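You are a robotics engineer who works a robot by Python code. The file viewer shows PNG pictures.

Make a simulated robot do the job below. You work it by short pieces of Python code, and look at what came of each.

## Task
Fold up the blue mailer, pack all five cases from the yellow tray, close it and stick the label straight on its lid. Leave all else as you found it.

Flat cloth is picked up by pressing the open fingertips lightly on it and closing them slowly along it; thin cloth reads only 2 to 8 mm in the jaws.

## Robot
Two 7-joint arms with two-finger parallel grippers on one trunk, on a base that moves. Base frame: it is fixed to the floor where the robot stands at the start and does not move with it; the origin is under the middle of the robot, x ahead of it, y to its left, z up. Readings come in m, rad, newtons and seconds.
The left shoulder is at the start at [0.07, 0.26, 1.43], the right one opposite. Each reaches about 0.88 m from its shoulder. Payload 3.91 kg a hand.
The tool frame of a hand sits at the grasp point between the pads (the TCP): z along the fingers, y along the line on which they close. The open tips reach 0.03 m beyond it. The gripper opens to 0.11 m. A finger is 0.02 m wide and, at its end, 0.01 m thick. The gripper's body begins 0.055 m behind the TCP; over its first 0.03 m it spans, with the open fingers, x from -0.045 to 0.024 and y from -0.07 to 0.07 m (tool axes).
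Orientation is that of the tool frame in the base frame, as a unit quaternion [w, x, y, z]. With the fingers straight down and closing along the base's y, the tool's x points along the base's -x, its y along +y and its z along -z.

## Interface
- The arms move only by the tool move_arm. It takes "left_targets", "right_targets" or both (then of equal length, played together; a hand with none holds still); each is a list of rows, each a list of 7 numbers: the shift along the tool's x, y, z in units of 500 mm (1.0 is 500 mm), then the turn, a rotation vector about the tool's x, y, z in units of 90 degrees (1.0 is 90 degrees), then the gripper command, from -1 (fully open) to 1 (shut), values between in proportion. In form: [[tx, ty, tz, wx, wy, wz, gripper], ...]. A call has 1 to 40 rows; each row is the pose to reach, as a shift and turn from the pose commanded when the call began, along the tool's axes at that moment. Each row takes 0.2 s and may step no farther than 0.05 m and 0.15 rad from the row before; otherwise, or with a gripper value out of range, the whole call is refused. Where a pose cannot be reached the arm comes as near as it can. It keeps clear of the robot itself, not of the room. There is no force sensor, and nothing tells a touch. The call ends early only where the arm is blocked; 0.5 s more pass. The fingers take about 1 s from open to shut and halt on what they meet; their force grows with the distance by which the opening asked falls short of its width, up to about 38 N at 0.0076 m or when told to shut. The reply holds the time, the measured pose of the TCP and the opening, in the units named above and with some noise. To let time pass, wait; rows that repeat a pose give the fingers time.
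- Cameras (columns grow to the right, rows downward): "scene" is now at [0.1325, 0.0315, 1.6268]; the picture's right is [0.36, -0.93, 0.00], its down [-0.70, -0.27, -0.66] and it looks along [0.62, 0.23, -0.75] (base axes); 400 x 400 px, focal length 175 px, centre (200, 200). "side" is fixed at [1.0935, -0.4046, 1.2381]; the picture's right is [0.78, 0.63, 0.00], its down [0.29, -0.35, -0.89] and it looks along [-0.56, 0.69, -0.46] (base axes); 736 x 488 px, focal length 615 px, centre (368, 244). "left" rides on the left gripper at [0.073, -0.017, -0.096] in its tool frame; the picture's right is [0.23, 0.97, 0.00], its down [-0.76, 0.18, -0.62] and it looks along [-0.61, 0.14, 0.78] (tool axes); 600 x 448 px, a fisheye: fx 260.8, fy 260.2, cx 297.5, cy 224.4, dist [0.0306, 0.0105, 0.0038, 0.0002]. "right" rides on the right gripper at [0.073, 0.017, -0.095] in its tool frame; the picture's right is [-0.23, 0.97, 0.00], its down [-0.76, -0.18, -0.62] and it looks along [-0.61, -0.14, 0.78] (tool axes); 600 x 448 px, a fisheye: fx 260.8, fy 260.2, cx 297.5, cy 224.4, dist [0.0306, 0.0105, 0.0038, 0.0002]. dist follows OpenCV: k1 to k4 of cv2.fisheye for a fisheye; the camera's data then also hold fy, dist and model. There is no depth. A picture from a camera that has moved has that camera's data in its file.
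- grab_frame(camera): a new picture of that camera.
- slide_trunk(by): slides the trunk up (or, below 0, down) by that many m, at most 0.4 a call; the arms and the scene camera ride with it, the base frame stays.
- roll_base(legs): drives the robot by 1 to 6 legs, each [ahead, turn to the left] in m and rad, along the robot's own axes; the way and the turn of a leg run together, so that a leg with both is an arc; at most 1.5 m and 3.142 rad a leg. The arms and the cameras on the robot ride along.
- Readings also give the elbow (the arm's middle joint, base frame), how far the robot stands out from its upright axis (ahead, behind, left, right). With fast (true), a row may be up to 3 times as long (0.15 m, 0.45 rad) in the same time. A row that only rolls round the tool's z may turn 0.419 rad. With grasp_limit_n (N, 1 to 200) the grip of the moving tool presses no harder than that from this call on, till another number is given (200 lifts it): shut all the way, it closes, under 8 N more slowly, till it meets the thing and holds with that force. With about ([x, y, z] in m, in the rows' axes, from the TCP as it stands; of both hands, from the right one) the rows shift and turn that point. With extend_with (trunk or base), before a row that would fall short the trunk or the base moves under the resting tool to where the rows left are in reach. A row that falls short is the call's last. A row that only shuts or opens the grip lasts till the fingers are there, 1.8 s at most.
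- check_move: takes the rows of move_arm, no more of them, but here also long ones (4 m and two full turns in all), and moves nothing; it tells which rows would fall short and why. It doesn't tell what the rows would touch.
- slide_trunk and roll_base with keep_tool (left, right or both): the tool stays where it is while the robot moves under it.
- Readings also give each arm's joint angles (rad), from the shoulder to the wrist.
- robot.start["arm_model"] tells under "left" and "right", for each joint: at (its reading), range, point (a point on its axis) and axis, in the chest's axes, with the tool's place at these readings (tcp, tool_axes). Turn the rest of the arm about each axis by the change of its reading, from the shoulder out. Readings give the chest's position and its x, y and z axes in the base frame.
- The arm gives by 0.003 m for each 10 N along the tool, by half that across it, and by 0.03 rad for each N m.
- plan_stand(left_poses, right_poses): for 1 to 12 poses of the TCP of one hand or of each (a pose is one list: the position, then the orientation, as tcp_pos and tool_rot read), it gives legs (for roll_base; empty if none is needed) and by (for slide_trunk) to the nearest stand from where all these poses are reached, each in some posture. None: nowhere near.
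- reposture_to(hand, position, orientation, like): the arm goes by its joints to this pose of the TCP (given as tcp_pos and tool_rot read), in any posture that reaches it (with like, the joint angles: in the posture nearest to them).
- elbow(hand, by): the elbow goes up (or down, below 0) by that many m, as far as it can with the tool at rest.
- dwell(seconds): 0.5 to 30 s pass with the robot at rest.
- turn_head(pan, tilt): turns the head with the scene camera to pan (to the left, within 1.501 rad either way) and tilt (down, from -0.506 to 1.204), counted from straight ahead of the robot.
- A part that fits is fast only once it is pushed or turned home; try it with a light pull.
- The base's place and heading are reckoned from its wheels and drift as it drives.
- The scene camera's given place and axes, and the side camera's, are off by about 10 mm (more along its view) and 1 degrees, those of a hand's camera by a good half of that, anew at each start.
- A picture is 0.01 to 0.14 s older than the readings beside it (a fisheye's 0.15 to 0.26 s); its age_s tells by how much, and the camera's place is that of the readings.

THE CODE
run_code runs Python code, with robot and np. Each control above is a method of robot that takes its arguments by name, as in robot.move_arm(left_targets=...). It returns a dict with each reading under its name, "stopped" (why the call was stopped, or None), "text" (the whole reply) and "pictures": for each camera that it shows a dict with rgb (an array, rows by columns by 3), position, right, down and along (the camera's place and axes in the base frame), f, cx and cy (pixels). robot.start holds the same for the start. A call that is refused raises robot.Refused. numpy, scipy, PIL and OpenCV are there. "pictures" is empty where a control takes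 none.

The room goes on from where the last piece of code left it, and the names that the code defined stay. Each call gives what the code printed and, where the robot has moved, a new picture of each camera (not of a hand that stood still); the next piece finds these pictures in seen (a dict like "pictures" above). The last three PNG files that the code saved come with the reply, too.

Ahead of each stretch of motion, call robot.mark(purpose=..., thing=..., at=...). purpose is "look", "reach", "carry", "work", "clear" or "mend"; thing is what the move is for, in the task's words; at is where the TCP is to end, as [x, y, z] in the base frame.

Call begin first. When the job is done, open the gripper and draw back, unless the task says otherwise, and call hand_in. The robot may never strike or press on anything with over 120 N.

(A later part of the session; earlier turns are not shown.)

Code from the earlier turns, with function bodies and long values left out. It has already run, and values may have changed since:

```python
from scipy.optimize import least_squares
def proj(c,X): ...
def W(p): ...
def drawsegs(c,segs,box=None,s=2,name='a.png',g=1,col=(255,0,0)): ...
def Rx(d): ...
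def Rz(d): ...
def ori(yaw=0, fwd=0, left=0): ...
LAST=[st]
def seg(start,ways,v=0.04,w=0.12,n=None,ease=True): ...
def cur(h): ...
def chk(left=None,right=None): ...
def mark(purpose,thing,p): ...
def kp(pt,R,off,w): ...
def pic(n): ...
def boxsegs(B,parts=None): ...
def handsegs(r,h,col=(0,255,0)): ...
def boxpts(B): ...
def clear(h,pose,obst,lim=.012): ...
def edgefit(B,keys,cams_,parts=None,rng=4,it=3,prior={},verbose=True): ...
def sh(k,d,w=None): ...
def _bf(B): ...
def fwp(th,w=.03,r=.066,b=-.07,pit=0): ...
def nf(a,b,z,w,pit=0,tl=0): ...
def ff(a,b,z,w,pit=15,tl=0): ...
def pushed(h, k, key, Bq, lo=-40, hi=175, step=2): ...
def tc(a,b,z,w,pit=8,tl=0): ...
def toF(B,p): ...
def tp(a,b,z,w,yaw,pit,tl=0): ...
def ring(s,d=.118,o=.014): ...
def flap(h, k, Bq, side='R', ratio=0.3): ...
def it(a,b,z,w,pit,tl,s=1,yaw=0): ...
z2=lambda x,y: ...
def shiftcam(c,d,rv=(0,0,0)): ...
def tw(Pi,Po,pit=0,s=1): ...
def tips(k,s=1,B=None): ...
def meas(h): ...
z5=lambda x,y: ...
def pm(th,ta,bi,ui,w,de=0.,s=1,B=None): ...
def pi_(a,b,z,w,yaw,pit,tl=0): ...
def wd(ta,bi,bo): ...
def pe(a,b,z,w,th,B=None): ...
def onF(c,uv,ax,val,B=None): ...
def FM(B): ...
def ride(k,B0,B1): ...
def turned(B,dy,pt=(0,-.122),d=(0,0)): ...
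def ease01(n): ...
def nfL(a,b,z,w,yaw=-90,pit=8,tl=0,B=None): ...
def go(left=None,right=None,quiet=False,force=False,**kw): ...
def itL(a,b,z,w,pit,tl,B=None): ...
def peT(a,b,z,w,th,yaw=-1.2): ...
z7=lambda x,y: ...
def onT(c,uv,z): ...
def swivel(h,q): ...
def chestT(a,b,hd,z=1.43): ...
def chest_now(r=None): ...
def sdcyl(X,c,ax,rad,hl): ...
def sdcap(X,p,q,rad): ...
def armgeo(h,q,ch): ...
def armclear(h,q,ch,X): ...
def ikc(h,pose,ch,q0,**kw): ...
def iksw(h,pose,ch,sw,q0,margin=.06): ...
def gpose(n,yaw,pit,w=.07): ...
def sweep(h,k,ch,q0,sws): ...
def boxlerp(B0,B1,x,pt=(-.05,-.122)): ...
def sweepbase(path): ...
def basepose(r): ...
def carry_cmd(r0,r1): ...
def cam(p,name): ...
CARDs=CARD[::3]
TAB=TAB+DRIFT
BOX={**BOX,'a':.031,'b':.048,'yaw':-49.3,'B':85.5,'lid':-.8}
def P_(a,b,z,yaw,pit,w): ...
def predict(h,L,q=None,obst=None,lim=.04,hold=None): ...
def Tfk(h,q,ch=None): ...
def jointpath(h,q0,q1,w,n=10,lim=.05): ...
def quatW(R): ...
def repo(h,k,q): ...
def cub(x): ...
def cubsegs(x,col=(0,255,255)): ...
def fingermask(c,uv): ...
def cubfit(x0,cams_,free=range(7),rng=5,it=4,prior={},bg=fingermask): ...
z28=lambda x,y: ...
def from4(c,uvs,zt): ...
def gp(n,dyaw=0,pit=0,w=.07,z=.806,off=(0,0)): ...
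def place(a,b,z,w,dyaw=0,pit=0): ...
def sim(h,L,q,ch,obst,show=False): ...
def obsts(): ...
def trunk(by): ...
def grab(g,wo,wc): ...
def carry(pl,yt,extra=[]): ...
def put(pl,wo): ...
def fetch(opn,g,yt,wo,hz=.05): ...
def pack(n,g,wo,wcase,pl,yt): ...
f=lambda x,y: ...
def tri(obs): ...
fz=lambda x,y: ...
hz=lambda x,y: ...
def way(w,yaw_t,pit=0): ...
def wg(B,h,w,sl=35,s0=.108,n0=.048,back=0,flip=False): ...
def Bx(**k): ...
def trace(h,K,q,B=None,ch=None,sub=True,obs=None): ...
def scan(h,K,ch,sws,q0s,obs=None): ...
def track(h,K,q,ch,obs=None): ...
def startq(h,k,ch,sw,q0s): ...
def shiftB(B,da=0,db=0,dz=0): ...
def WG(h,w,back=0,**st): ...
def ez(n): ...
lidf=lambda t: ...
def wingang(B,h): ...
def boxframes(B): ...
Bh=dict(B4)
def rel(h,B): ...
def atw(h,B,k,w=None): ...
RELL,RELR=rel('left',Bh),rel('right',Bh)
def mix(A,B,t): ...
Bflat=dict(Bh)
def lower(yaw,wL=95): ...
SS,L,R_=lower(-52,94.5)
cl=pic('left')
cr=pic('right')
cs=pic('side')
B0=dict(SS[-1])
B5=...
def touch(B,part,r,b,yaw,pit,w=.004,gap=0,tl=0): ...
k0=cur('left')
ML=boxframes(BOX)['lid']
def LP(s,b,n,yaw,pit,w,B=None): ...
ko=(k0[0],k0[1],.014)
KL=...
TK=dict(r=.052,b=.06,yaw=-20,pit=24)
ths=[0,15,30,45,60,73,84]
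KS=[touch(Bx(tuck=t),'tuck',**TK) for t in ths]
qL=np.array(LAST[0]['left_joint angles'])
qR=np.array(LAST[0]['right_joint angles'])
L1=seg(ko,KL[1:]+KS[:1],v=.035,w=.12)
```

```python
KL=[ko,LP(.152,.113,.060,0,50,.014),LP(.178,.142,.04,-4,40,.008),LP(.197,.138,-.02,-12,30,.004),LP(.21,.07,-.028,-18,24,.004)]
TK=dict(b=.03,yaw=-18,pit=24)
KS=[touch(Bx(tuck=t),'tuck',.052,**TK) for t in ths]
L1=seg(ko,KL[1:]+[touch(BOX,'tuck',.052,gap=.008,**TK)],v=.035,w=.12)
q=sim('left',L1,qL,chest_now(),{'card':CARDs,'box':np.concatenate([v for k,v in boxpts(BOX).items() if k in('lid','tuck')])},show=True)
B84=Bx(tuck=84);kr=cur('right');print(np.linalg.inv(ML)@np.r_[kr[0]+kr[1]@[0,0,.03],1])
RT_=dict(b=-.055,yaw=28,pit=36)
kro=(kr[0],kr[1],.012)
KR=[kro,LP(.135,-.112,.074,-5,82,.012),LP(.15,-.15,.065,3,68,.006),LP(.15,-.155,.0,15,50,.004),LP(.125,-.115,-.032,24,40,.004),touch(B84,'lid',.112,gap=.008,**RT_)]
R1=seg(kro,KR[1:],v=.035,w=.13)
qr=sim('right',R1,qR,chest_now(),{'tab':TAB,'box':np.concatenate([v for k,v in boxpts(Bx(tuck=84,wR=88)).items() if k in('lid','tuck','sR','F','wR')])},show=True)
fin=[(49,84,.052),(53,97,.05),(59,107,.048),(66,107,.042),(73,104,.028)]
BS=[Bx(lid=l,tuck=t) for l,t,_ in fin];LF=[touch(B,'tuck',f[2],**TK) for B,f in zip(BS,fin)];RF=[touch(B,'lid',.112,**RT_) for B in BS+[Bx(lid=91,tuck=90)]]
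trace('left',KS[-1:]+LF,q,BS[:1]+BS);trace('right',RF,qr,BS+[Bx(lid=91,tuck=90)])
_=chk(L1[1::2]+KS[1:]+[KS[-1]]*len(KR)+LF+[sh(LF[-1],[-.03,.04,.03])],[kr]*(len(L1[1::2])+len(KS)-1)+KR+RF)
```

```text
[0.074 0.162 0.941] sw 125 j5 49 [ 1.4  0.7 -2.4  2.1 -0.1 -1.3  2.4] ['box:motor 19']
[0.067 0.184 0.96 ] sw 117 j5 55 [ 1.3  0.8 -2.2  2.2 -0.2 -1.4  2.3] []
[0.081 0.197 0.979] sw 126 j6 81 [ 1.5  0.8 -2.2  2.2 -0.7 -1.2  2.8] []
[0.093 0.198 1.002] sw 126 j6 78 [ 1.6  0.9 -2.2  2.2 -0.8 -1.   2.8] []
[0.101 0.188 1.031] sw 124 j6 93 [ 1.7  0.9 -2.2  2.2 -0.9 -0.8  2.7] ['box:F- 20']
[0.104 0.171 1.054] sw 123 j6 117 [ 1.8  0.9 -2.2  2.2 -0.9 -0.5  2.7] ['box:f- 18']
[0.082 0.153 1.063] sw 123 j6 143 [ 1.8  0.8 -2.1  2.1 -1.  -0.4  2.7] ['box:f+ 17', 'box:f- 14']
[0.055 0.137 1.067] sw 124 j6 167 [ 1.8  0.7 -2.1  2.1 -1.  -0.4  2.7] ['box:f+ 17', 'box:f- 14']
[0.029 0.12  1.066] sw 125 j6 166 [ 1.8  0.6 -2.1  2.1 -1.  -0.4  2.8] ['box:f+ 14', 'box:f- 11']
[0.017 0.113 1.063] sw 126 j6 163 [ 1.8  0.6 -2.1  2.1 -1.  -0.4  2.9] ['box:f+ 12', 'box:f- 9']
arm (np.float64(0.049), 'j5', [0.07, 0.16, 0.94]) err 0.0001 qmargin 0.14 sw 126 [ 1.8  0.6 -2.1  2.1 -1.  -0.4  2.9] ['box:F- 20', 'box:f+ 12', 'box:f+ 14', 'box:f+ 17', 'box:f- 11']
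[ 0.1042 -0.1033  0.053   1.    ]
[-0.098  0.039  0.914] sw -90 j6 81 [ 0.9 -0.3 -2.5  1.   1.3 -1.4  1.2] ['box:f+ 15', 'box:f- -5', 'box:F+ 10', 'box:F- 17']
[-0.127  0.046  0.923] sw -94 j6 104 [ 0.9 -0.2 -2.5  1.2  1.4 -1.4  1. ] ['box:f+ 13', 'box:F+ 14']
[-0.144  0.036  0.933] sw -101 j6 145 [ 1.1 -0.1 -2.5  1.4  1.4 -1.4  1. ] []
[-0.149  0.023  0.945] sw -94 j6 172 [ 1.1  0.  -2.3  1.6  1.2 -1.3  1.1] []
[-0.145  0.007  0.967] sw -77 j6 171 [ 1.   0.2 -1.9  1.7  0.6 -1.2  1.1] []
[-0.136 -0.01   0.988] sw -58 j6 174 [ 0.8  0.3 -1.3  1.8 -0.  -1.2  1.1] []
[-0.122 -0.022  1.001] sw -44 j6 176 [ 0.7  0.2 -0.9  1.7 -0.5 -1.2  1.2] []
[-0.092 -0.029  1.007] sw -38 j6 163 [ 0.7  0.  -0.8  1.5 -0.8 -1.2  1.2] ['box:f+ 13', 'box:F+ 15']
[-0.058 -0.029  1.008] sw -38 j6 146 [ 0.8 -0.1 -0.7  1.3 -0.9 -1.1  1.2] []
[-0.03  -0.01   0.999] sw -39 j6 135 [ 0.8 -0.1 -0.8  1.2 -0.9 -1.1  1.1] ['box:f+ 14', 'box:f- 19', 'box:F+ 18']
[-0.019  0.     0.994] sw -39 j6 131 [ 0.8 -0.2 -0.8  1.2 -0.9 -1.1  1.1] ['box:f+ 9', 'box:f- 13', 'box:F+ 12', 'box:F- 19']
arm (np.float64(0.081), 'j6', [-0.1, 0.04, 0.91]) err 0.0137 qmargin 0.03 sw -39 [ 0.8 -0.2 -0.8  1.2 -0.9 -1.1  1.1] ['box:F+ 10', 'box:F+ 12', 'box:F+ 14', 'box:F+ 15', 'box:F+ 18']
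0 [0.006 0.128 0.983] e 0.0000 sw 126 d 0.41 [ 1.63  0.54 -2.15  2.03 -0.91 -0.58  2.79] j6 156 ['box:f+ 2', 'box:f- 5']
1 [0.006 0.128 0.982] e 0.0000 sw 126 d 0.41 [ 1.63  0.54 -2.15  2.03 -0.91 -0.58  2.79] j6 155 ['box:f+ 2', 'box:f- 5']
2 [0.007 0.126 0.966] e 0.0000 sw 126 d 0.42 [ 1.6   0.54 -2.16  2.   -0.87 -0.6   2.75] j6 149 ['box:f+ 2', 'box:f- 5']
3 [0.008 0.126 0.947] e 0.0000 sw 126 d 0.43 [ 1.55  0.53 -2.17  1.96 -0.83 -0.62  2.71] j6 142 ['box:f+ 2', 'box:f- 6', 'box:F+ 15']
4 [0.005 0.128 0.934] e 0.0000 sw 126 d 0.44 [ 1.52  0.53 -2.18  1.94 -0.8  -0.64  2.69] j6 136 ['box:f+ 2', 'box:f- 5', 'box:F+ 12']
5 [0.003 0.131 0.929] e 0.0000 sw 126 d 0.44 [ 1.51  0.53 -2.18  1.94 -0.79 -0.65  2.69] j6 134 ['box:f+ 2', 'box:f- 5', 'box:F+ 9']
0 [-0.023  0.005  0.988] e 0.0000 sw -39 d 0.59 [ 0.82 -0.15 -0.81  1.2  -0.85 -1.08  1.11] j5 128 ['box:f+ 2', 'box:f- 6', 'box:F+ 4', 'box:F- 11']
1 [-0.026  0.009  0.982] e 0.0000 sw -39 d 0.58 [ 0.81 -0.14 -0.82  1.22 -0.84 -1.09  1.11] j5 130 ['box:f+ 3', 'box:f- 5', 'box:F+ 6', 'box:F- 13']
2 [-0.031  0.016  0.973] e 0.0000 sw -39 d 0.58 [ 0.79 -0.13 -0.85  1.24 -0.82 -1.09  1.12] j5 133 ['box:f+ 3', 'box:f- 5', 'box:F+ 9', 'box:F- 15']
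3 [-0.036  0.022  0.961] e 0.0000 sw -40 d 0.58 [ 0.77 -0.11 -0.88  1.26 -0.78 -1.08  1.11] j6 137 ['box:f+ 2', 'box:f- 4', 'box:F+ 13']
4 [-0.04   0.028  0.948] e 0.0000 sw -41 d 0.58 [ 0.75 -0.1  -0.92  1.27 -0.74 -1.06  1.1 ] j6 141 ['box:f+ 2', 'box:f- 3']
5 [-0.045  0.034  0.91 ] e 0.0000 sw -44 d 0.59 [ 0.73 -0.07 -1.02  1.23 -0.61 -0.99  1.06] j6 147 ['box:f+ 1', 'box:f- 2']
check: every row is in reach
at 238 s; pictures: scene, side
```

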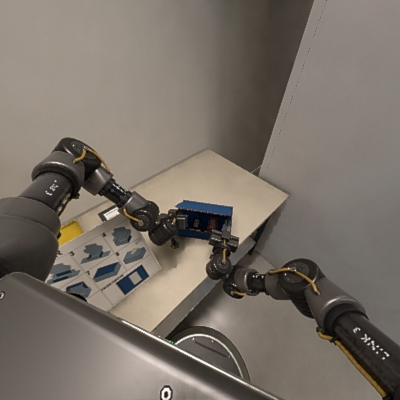

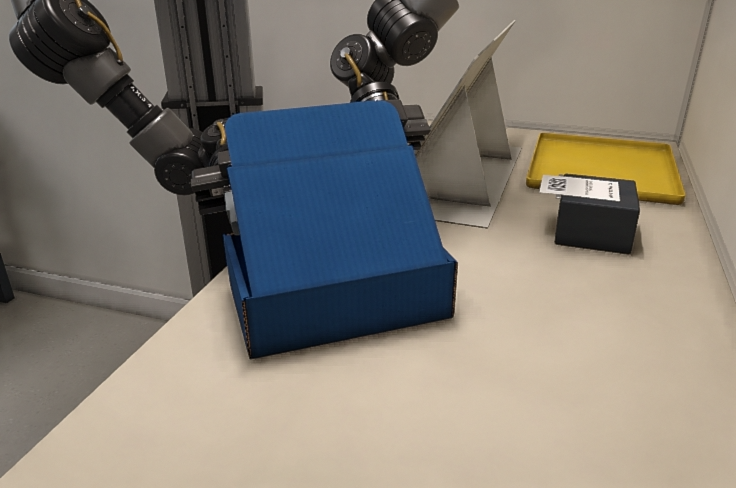

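```python
mark('reach','tuck flap of the lid',L1[-1][0])
kr0=(kr[0],kr[1],0.0)
r=go([cur('left')]*2+[ko]*2+L1,[kr0])
cl=pic('left');cr=pic('right');cs=pic('side');cc=pic('scene')
B0=dict(BOX);B0.update(tp=.01,tr=.01)
B5=edgefit(B0,['a','b','yaw','lid','tp','tr','tuck'],[cs,cl,cr],parts=['B','lid','tuck','sR','sL','floor','F'],rng=6,it=4,prior={'tuck':3})
drawsegs(cl,boxsegs(B5,['tuck','lid','F']),s=2.2,name='a.png',g=.6)
drawsegs(cs,boxsegs(B5,['sR','lid','tuck','B'])+handsegs(r,'left'),box=(130,20,490,380),s=3.1,name='c.png',g=.6)
```

```text
t 242.8 stopped None chest z 1.3457
  left [0.0163 0.1119 1.0648] off mm [-1.  -0.7  1.6] deg [0.  0.1 0. ] w 0.0044 q [ 1.62  0.63 -1.78  2.06 -1.26 -0.45  2.82] el [0.17 0.35 1.36]
  right [-0.0864  0.0229  0.9128] off mm [-0.9 -1.5  0.2] deg [-0.6 -0.4 -1. ] w 0.0019 q [ 0.88 -0.24 -2.44  0.93  1.19 -1.29  1.34] el [-0.4   0.12  1.1 ]
{'a': 0.0331, 'b': 0.0351, 'yaw': -53.2832, 'lid': 51.3473, 'tp': 1.1729, 'tr': -0.2275, 'tuck': -4.124} n 512 med 0.37
at 243 s; pictures: scene, left, side, a.png, c.png
```

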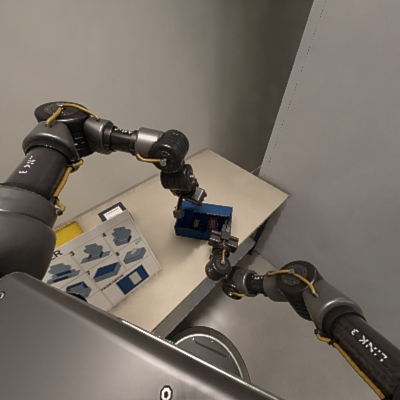

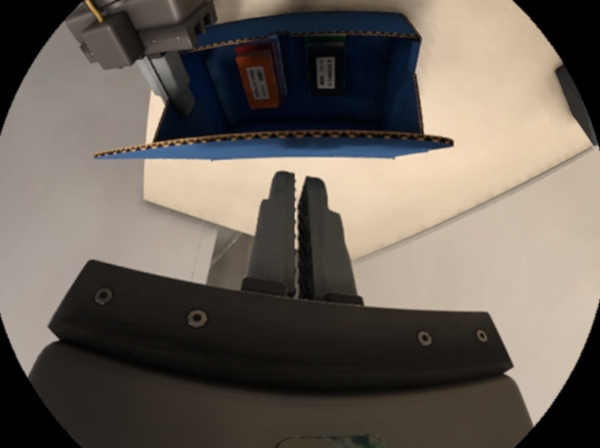

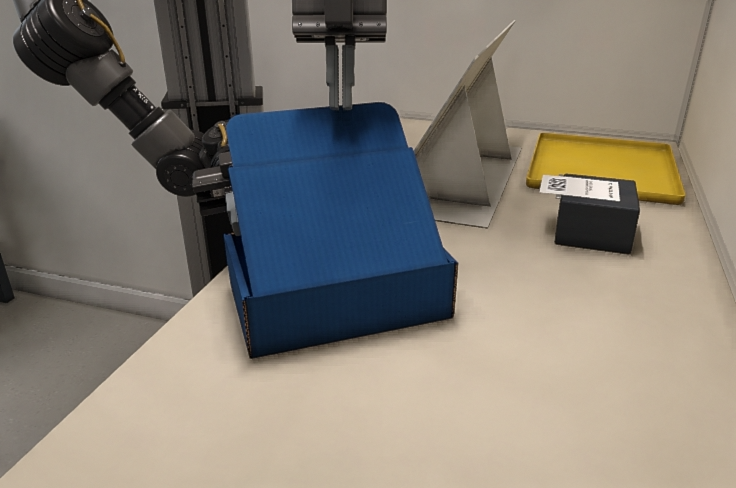

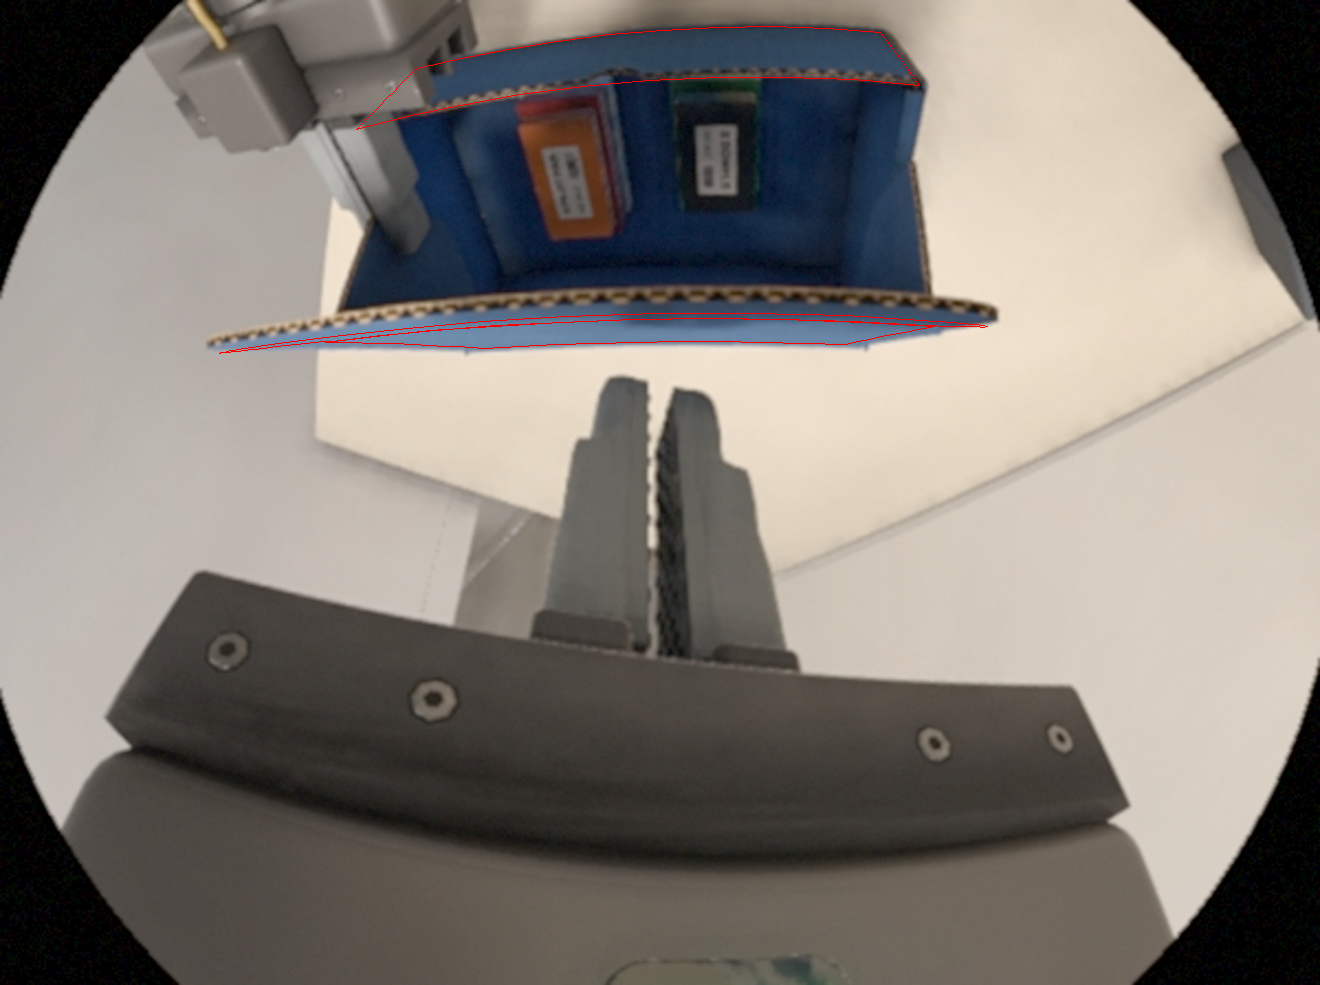

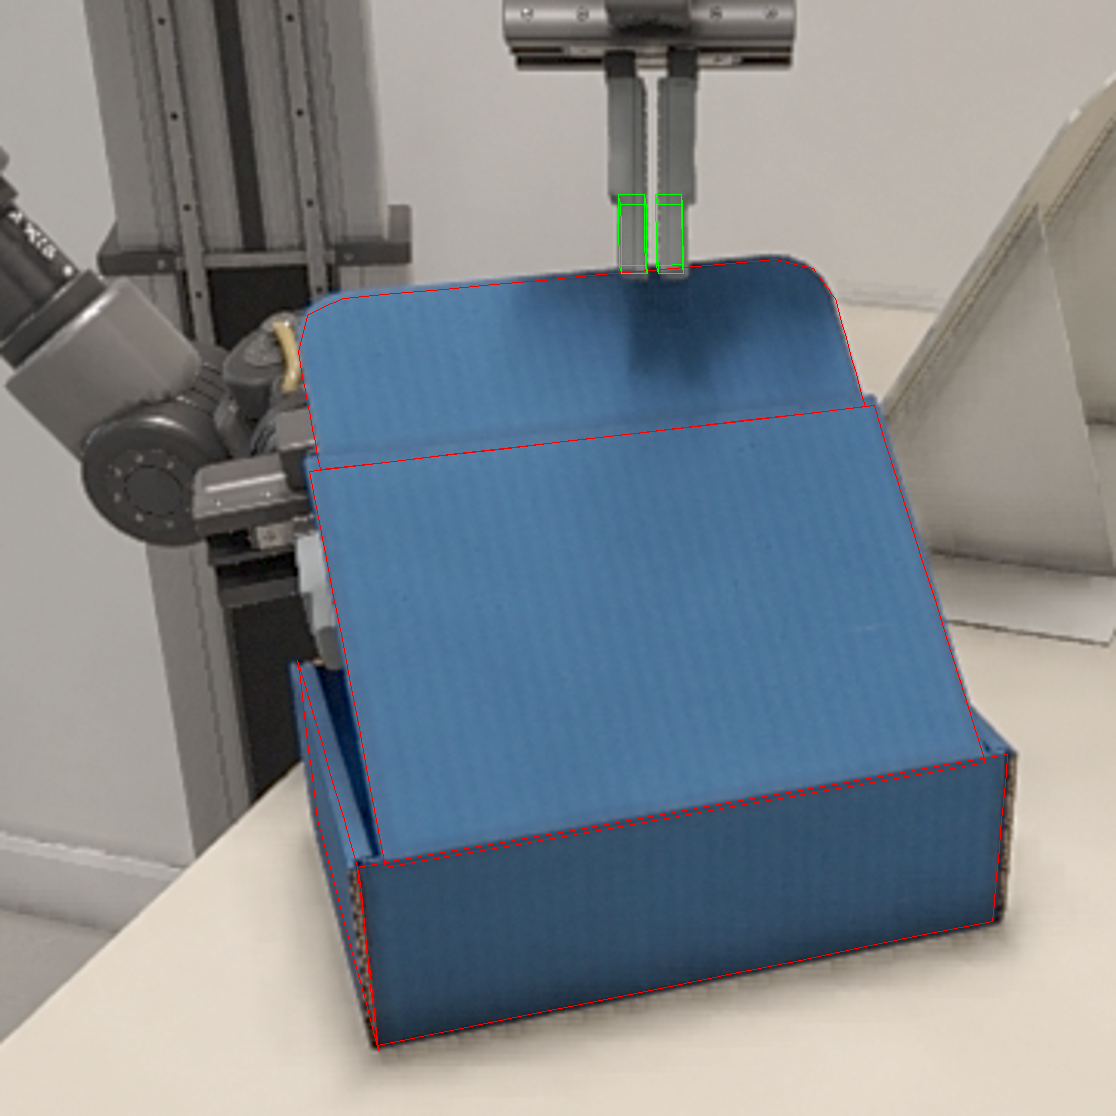

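```python
BOX.update(a=.033,b=.0355,yaw=-53.2,lid=49.6,tuck=0,wL=88)
th=-6+90*ez(9)
L=[touch(Bx(tuck=t),'tuck',.051,**TK) for t in th]
mark('work','tuck flap of the lid',L[-1][0]);r=go(L)
cl=pic('left');cr=pic('right');cs=pic('side');cc=pic('scene')
B0=Bx(tuck=82,tp=.01,tr=.01)
B5=edgefit(B0,['a','b','yaw','lid','tp','tr'],[cs,cl,cr],parts=['B','lid','sR','sL','floor','F'],rng=6,it=4)
drawsegs(cl,boxsegs(B5,['tuck','F']),s=2.2,name='a.png',g=.6)
drawsegs(cr,boxsegs(B5,['tuck','F']),s=2.2,name='b.png',g=.6)
drawsegs(cs,boxsegs(B5,['sR','lid','tuck','B'])+handsegs(r,'left'),box=(130,20,490,380),s=3.1,name='c.png',g=.6)
```

```text
t 245.0 stopped None chest z 1.3457
  left [0.0052 0.1278 0.986 ] off mm [-1.7  1.   4.8] deg [-0.6 -0.2  0.2] w 0.0043 q [ 1.44  0.63 -1.82  2.03 -1.15 -0.64  2.73] el [0.17 0.35 1.29]
  right [-0.088   0.0237  0.9108] off mm [-2.6 -0.8 -1.8] deg [-0.7 -0.3 -1.1] w 0.0019 q [ 0.87 -0.24 -2.44  0.92  1.19 -1.29  1.35] el [-0.4   0.12  1.09]
{'a': 0.0326, 'b': 0.0365, 'yaw': -53.0609, 'lid': 52.0511, 'tp': 1.3663, 'tr': -0.1638} n 366 med 0.58
at 245 s; pictures: scene, left, side, a.png, b.png, c.png
```

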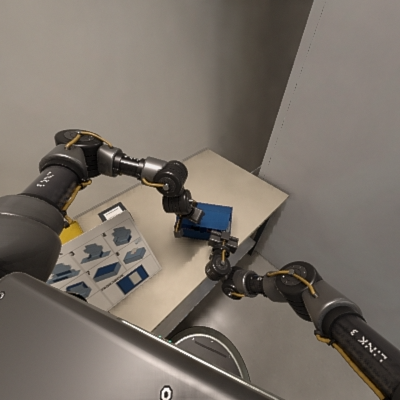

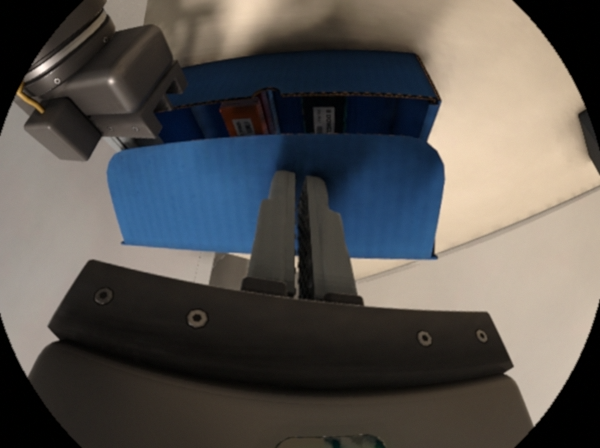

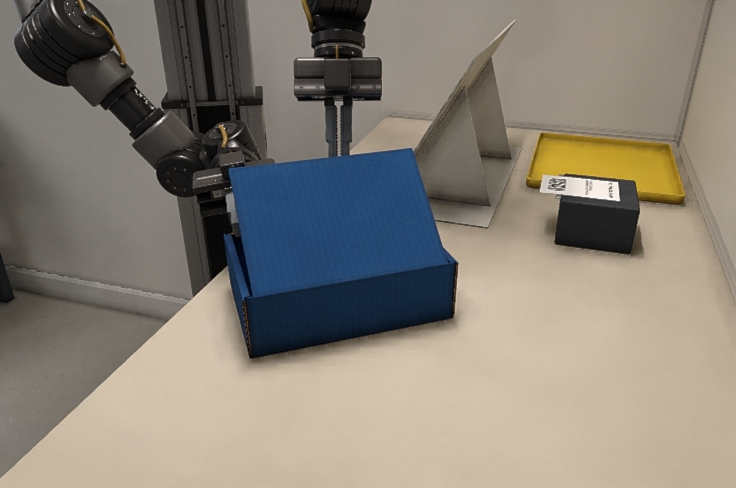

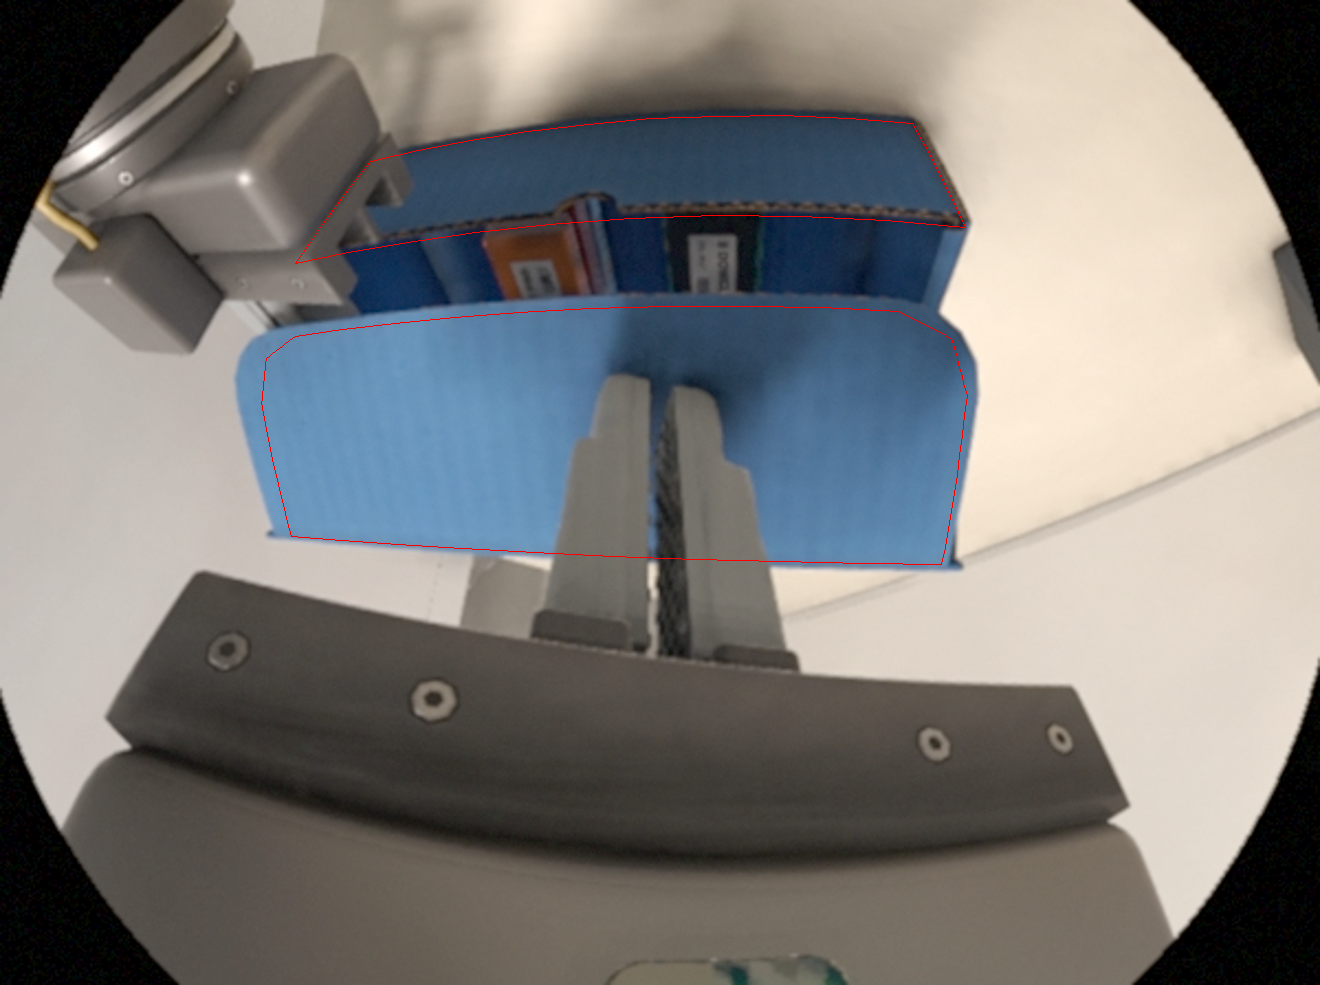

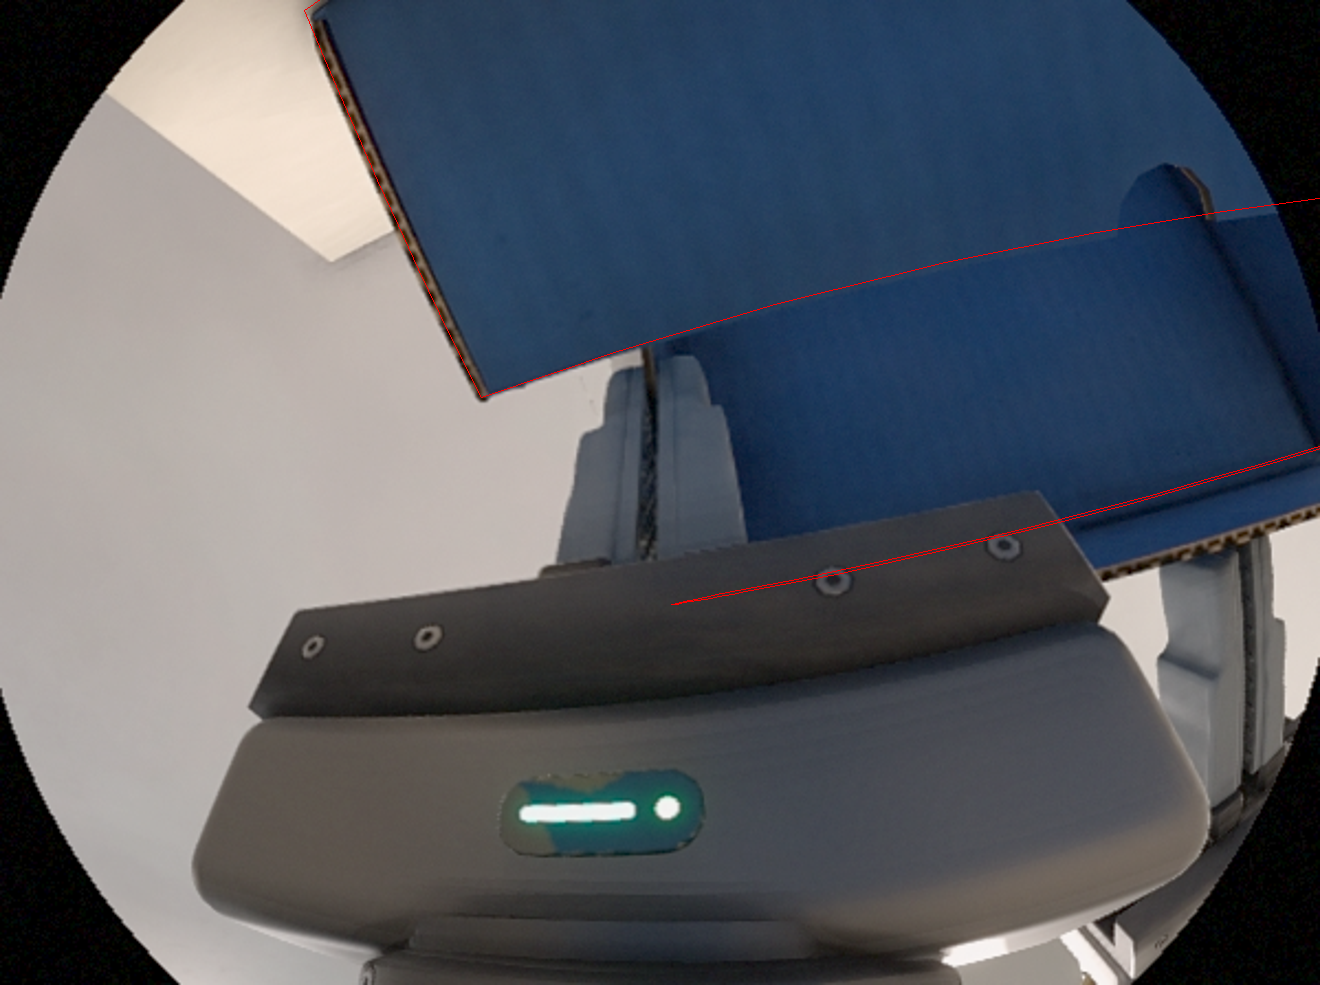

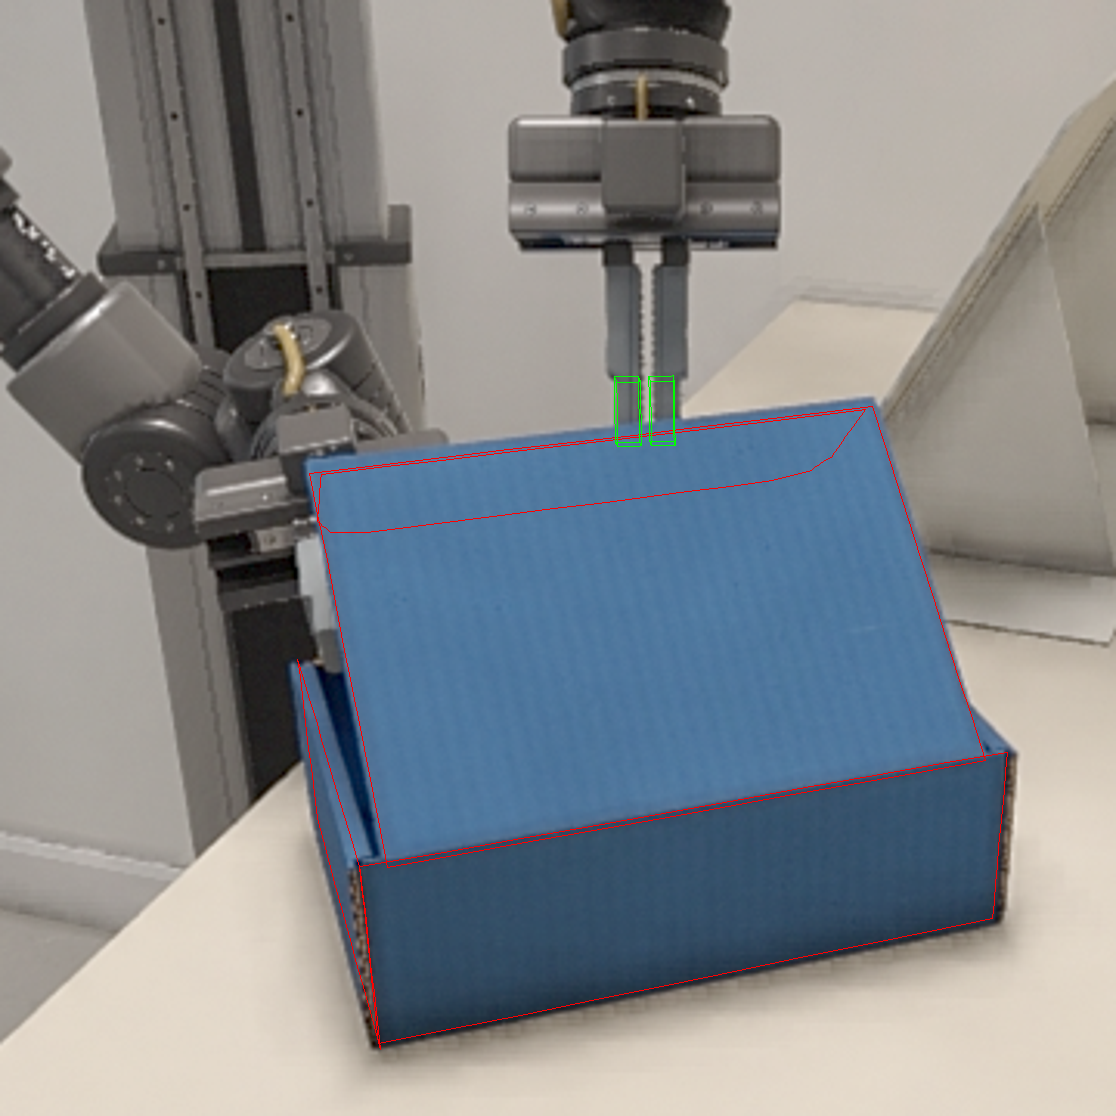

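```python
def ptfit(B,keys,obs,prior={}):
    B0=dict(B)
    def f(x):
        b=dict(B);b.update(zip(keys,x));fr=boxframes(b);r=[]
        for c,part,p,uv,*line in obs:
            P=W((fr[part]@[*p,1])[:3]);u=proj(c,P[None])[0]
            if line:
                Q=W((fr[part]@[*(np.array(p)+.01*np.array(line[0])),1])[:3]);d=proj(c,Q[None])[0]-u;d/=np.linalg.norm(d);r.append(np.cross(np.r_[d,0],np.r_[u-uv,0])[2])
            else: r+=list(u-uv)
        return np.r_[r,[(b[k]-B0[k])/s for k,s in prior.items()]]
    s=least_squares(f,[B[k] for k in keys],x_scale=[.001 if k in('a','b','z') else 1 for k in keys]);b=dict(B);b.update(zip(keys,map(float,s.x)))
    print({k:round(b[k],4) for k in keys},np.round(s.fun,1));return b
u=lambda x,y:np.array([x/2.2-.27,y/2.2-.27])
obs=[(cl,'lid',(.159,-.114,-.002),u(268,535)),(cl,'lid',(.159,.114,-.002),u(962,567)),(cl,'tuck',(.071,.02,-.003),u(640,294),(0,1,0)),(cl,'tuck',(.071,.07,-.003),u(840,297),(0,1,0)),(cl,'tuck',(.071,-.06,-.003),u(375,313),(0,1,0)),(cl,'tuck',(.048,-.11,-.003),u(236,385),(1,0,0)),(cl,'tuck',(.048,.11,-.003),u(977,392),(1,0,0))]
B6=ptfit(Bx(tuck=78),['a','b','lid','tuck','z'],obs,prior={'a':.002,'b':.002,'z':.001})
m=meas('left')
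for B in(B6,Bx(tuck=B6['tuck'])):
    M=np.linalg.inv(boxframes(B)['tuck']);print([np.round((M@np.r_[m[0]+m[1]@[sx*.01,sy*.012,.03],1])[:3],4) for sx in(1,-1) for sy in(1,-1)])
qL=np.array(LAST[0]['left_joint angles']);qR=np.array(LAST[0]['right_joint angles']);kr=cur('right');kro=(kr[0],kr[1],.011)
B78=Bx(tuck=78,wR=88)
KR=[kro,LP(.133,-.110,.070,-2,78,.011),LP(.152,-.148,.058,7,63,.006),LP(.152,-.155,.0,17,48,.004),LP(.125,-.115,-.036,25,40,.004),touch(B78,'lid',.112,gap=.014,**RT_)]
R1=seg(kro,KR[1:],v=.04,w=.13)
qr=sim('right',R1,qR,chest_now(),{'tab':TAB,'box':np.concatenate([v for k,v in boxpts(B78).items() if k in('lid','tuck','sR','F','wR')])},show=True);_=chk(right=R1)
```

```text
{'a': 0.0311, 'b': 0.0377, 'lid': 51.5098, 'tuck': 78.9502, 'z': 0.8036} [-0.5 -0.9 -0.5 -0.6  0.5  0.1  0.6  0.5  0.5 -1.   1.1  0.6]
[array([ 0.0487,  0.0436, -0.0084]), array([ 0.0544,  0.0207, -0.0131]), array([ 0.0301,  0.038 , -0.0038]), array([ 0.0357,  0.0152, -0.0085])]
[array([ 0.056 ,  0.0434, -0.0079]), array([ 0.0618,  0.0205, -0.0124]), array([ 0.0372,  0.0378, -0.004 ]), array([ 0.043 ,  0.015 , -0.0085])]
[-0.097  0.037  0.915] sw -92 j6 88 [ 0.9 -0.2 -2.5  1.1  1.3 -1.4  1.2] ['box:f+ 15', 'box:f- -5', 'box:F+ 11', 'box:F- 18']
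[-0.117  0.045  0.923] sw -97 j6 116 [ 1.  -0.2 -2.5  1.2  1.4 -1.4  1.1] ['box:f+ 11', 'box:f- 11', 'box:F+ 9']
[-0.136  0.037  0.933] sw -97 j6 151 [ 1.1 -0.1 -2.4  1.5  1.3 -1.4  1. ] ['box:f+ 17', 'box:F+ 13']
[-0.146  0.026  0.945] sw -88 j6 167 [ 1.   0.1 -2.2  1.6  1.  -1.3  1.1] []
[-0.145  0.012  0.962] sw -74 j6 169 [ 0.9  0.3 -1.8  1.8  0.5 -1.2  1.1] []
[-0.138 -0.005  0.984] sw -58 j6 173 [ 0.8  0.3 -1.3  1.8 -0.1 -1.2  1.2] []
[-0.127 -0.02   1.   ] sw -46 j6 178 [ 0.7  0.2 -0.9  1.7 -0.6 -1.2  1.3] []
[-0.096 -0.03   1.008] sw -42 j6 168 [ 0.8  0.1 -0.8  1.5 -0.9 -1.1  1.3] ['box:f+ 16', 'box:F+ 20']
[-0.059 -0.032  1.01 ] sw -43 j6 149 [ 0.8 -0.  -0.8  1.3 -1.  -1.1  1.2] []
[-0.028 -0.014  1.003] sw -44 j6 136 [ 0.9 -0.1 -0.8  1.2 -0.9 -1.   1.2] []
[-0.017 -0.003  0.998] sw -44 j6 133 [ 0.9 -0.2 -0.8  1.1 -0.9 -1.   1.2] ['box:f+ 15', 'box:f- 19', 'box:F+ 19']
arm (np.float64(0.088), 'j6', [-0.1, 0.04, 0.92]) err 0.0001 qmargin 0.03 sw -44 [ 0.9 -0.2 -0.8  1.1 -0.9 -1.   1.2] ['box:F+ 11', 'box:F+ 13', 'box:F+ 19', 'box:F+ 20', 'box:F+ 9']
check: every row is in reach
at 245 s; pictures: scene, side
```

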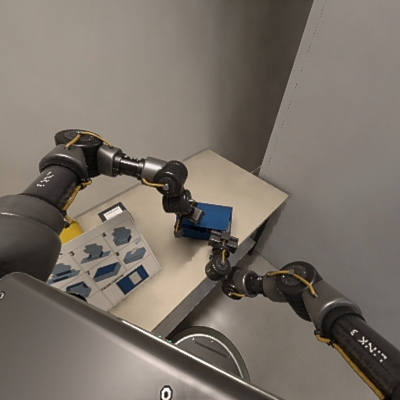

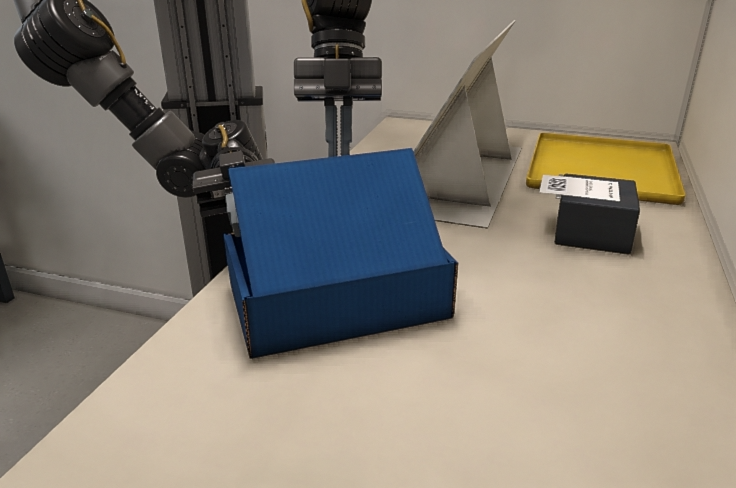

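```python
BOX.update(a=.0323,b=.0365,lid=50.7)
kL=touch(Bx(tuck=84),'tuck',.058,**TK)
B82=Bx(tuck=82,wR=88)
KR=[kro,LP(.128,-.110,.072,-2,80,.011),LP(.146,-.150,.064,6,66,.006),LP(.150,-.157,.0,17,48,.004),LP(.125,-.115,-.036,25,40,.004),touch(B82,'lid',.112,gap=.012,**RT_)]
R1=seg(kro,KR[1:],v=.04,w=.13)
qr=sim('right',R1,qR,chest_now(),{'tab':TAB,'box':np.concatenate([v for k,v in boxpts(B82).items() if k in('lid','tuck','sR','F')])})
print([clear('right',k,{'t':boxpts(B82)['tuck']}) for k in R1[:4]])
mark('reach','lid of the mailer',R1[-1][0])
r=go(seg(cur('left'),[kL],n=2,ease=False),[kr]*2+[kro]*2+R1)
cl=pic('left');cr=pic('right');cs=pic('side');cc=pic('scene')
B5=edgefit(Bx(tuck=80,tp=.01,tr=.01),['a','b','yaw','lid'],[cs,cl,cr],parts=['B','lid','sR','sL','floor','F'],rng=8,it=4)
drawsegs(cl,boxsegs(B5,['tuck','F']),s=2.2,name='a.png',g=.6)
drawsegs(cr,boxsegs(B5,['tuck','F','lid']),s=2.2,name='b.png',g=.6)
drawsegs(cs,boxsegs(B5,['sR','lid','tuck','B'])+handsegs(r,'left'),box=(130,20,490,380),s=3.1,name='c.png',g=.6)
```

```text
arm (np.float64(0.082), 'j6', [-0.1, 0.04, 0.91]) err 0.0001 qmargin 0.03 sw -52 [ 0.9 -0.1 -1.   1.2 -0.9 -1.   1.3] ['box:F+ 13', 'box:F+ 17', 'box:F+ 20', 'box:F+ 8', 'box:F- 15']
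[['t:F+ 8'], [], [], []]
t 249.0 stopped None chest z 1.3448
  left [0.0005 0.1363 0.9762] off mm [-1.7  3.2  2.8] deg [-0.   0.1  0.3] w 0.0043 q [ 1.42  0.62 -1.82  2.04 -1.15 -0.66  2.74] el [0.17 0.35 1.29]
  right [-0.0213 -0.0029  0.9944] off mm [-1.6 -3.3 -0.5] deg [-0.2  0.1 -1.1] w 0.0042 q [ 0.81 -0.18 -0.75  1.18 -0.8  -1.13  1.03] el [-0.41  0.09  1.11]
{'a': 0.0344, 'b': 0.0341, 'yaw': -53.7071, 'lid': 52.6747} n 548 med 0.84
at 249 s; pictures: scene, right, left, side, a.png, b.png, c.png
```

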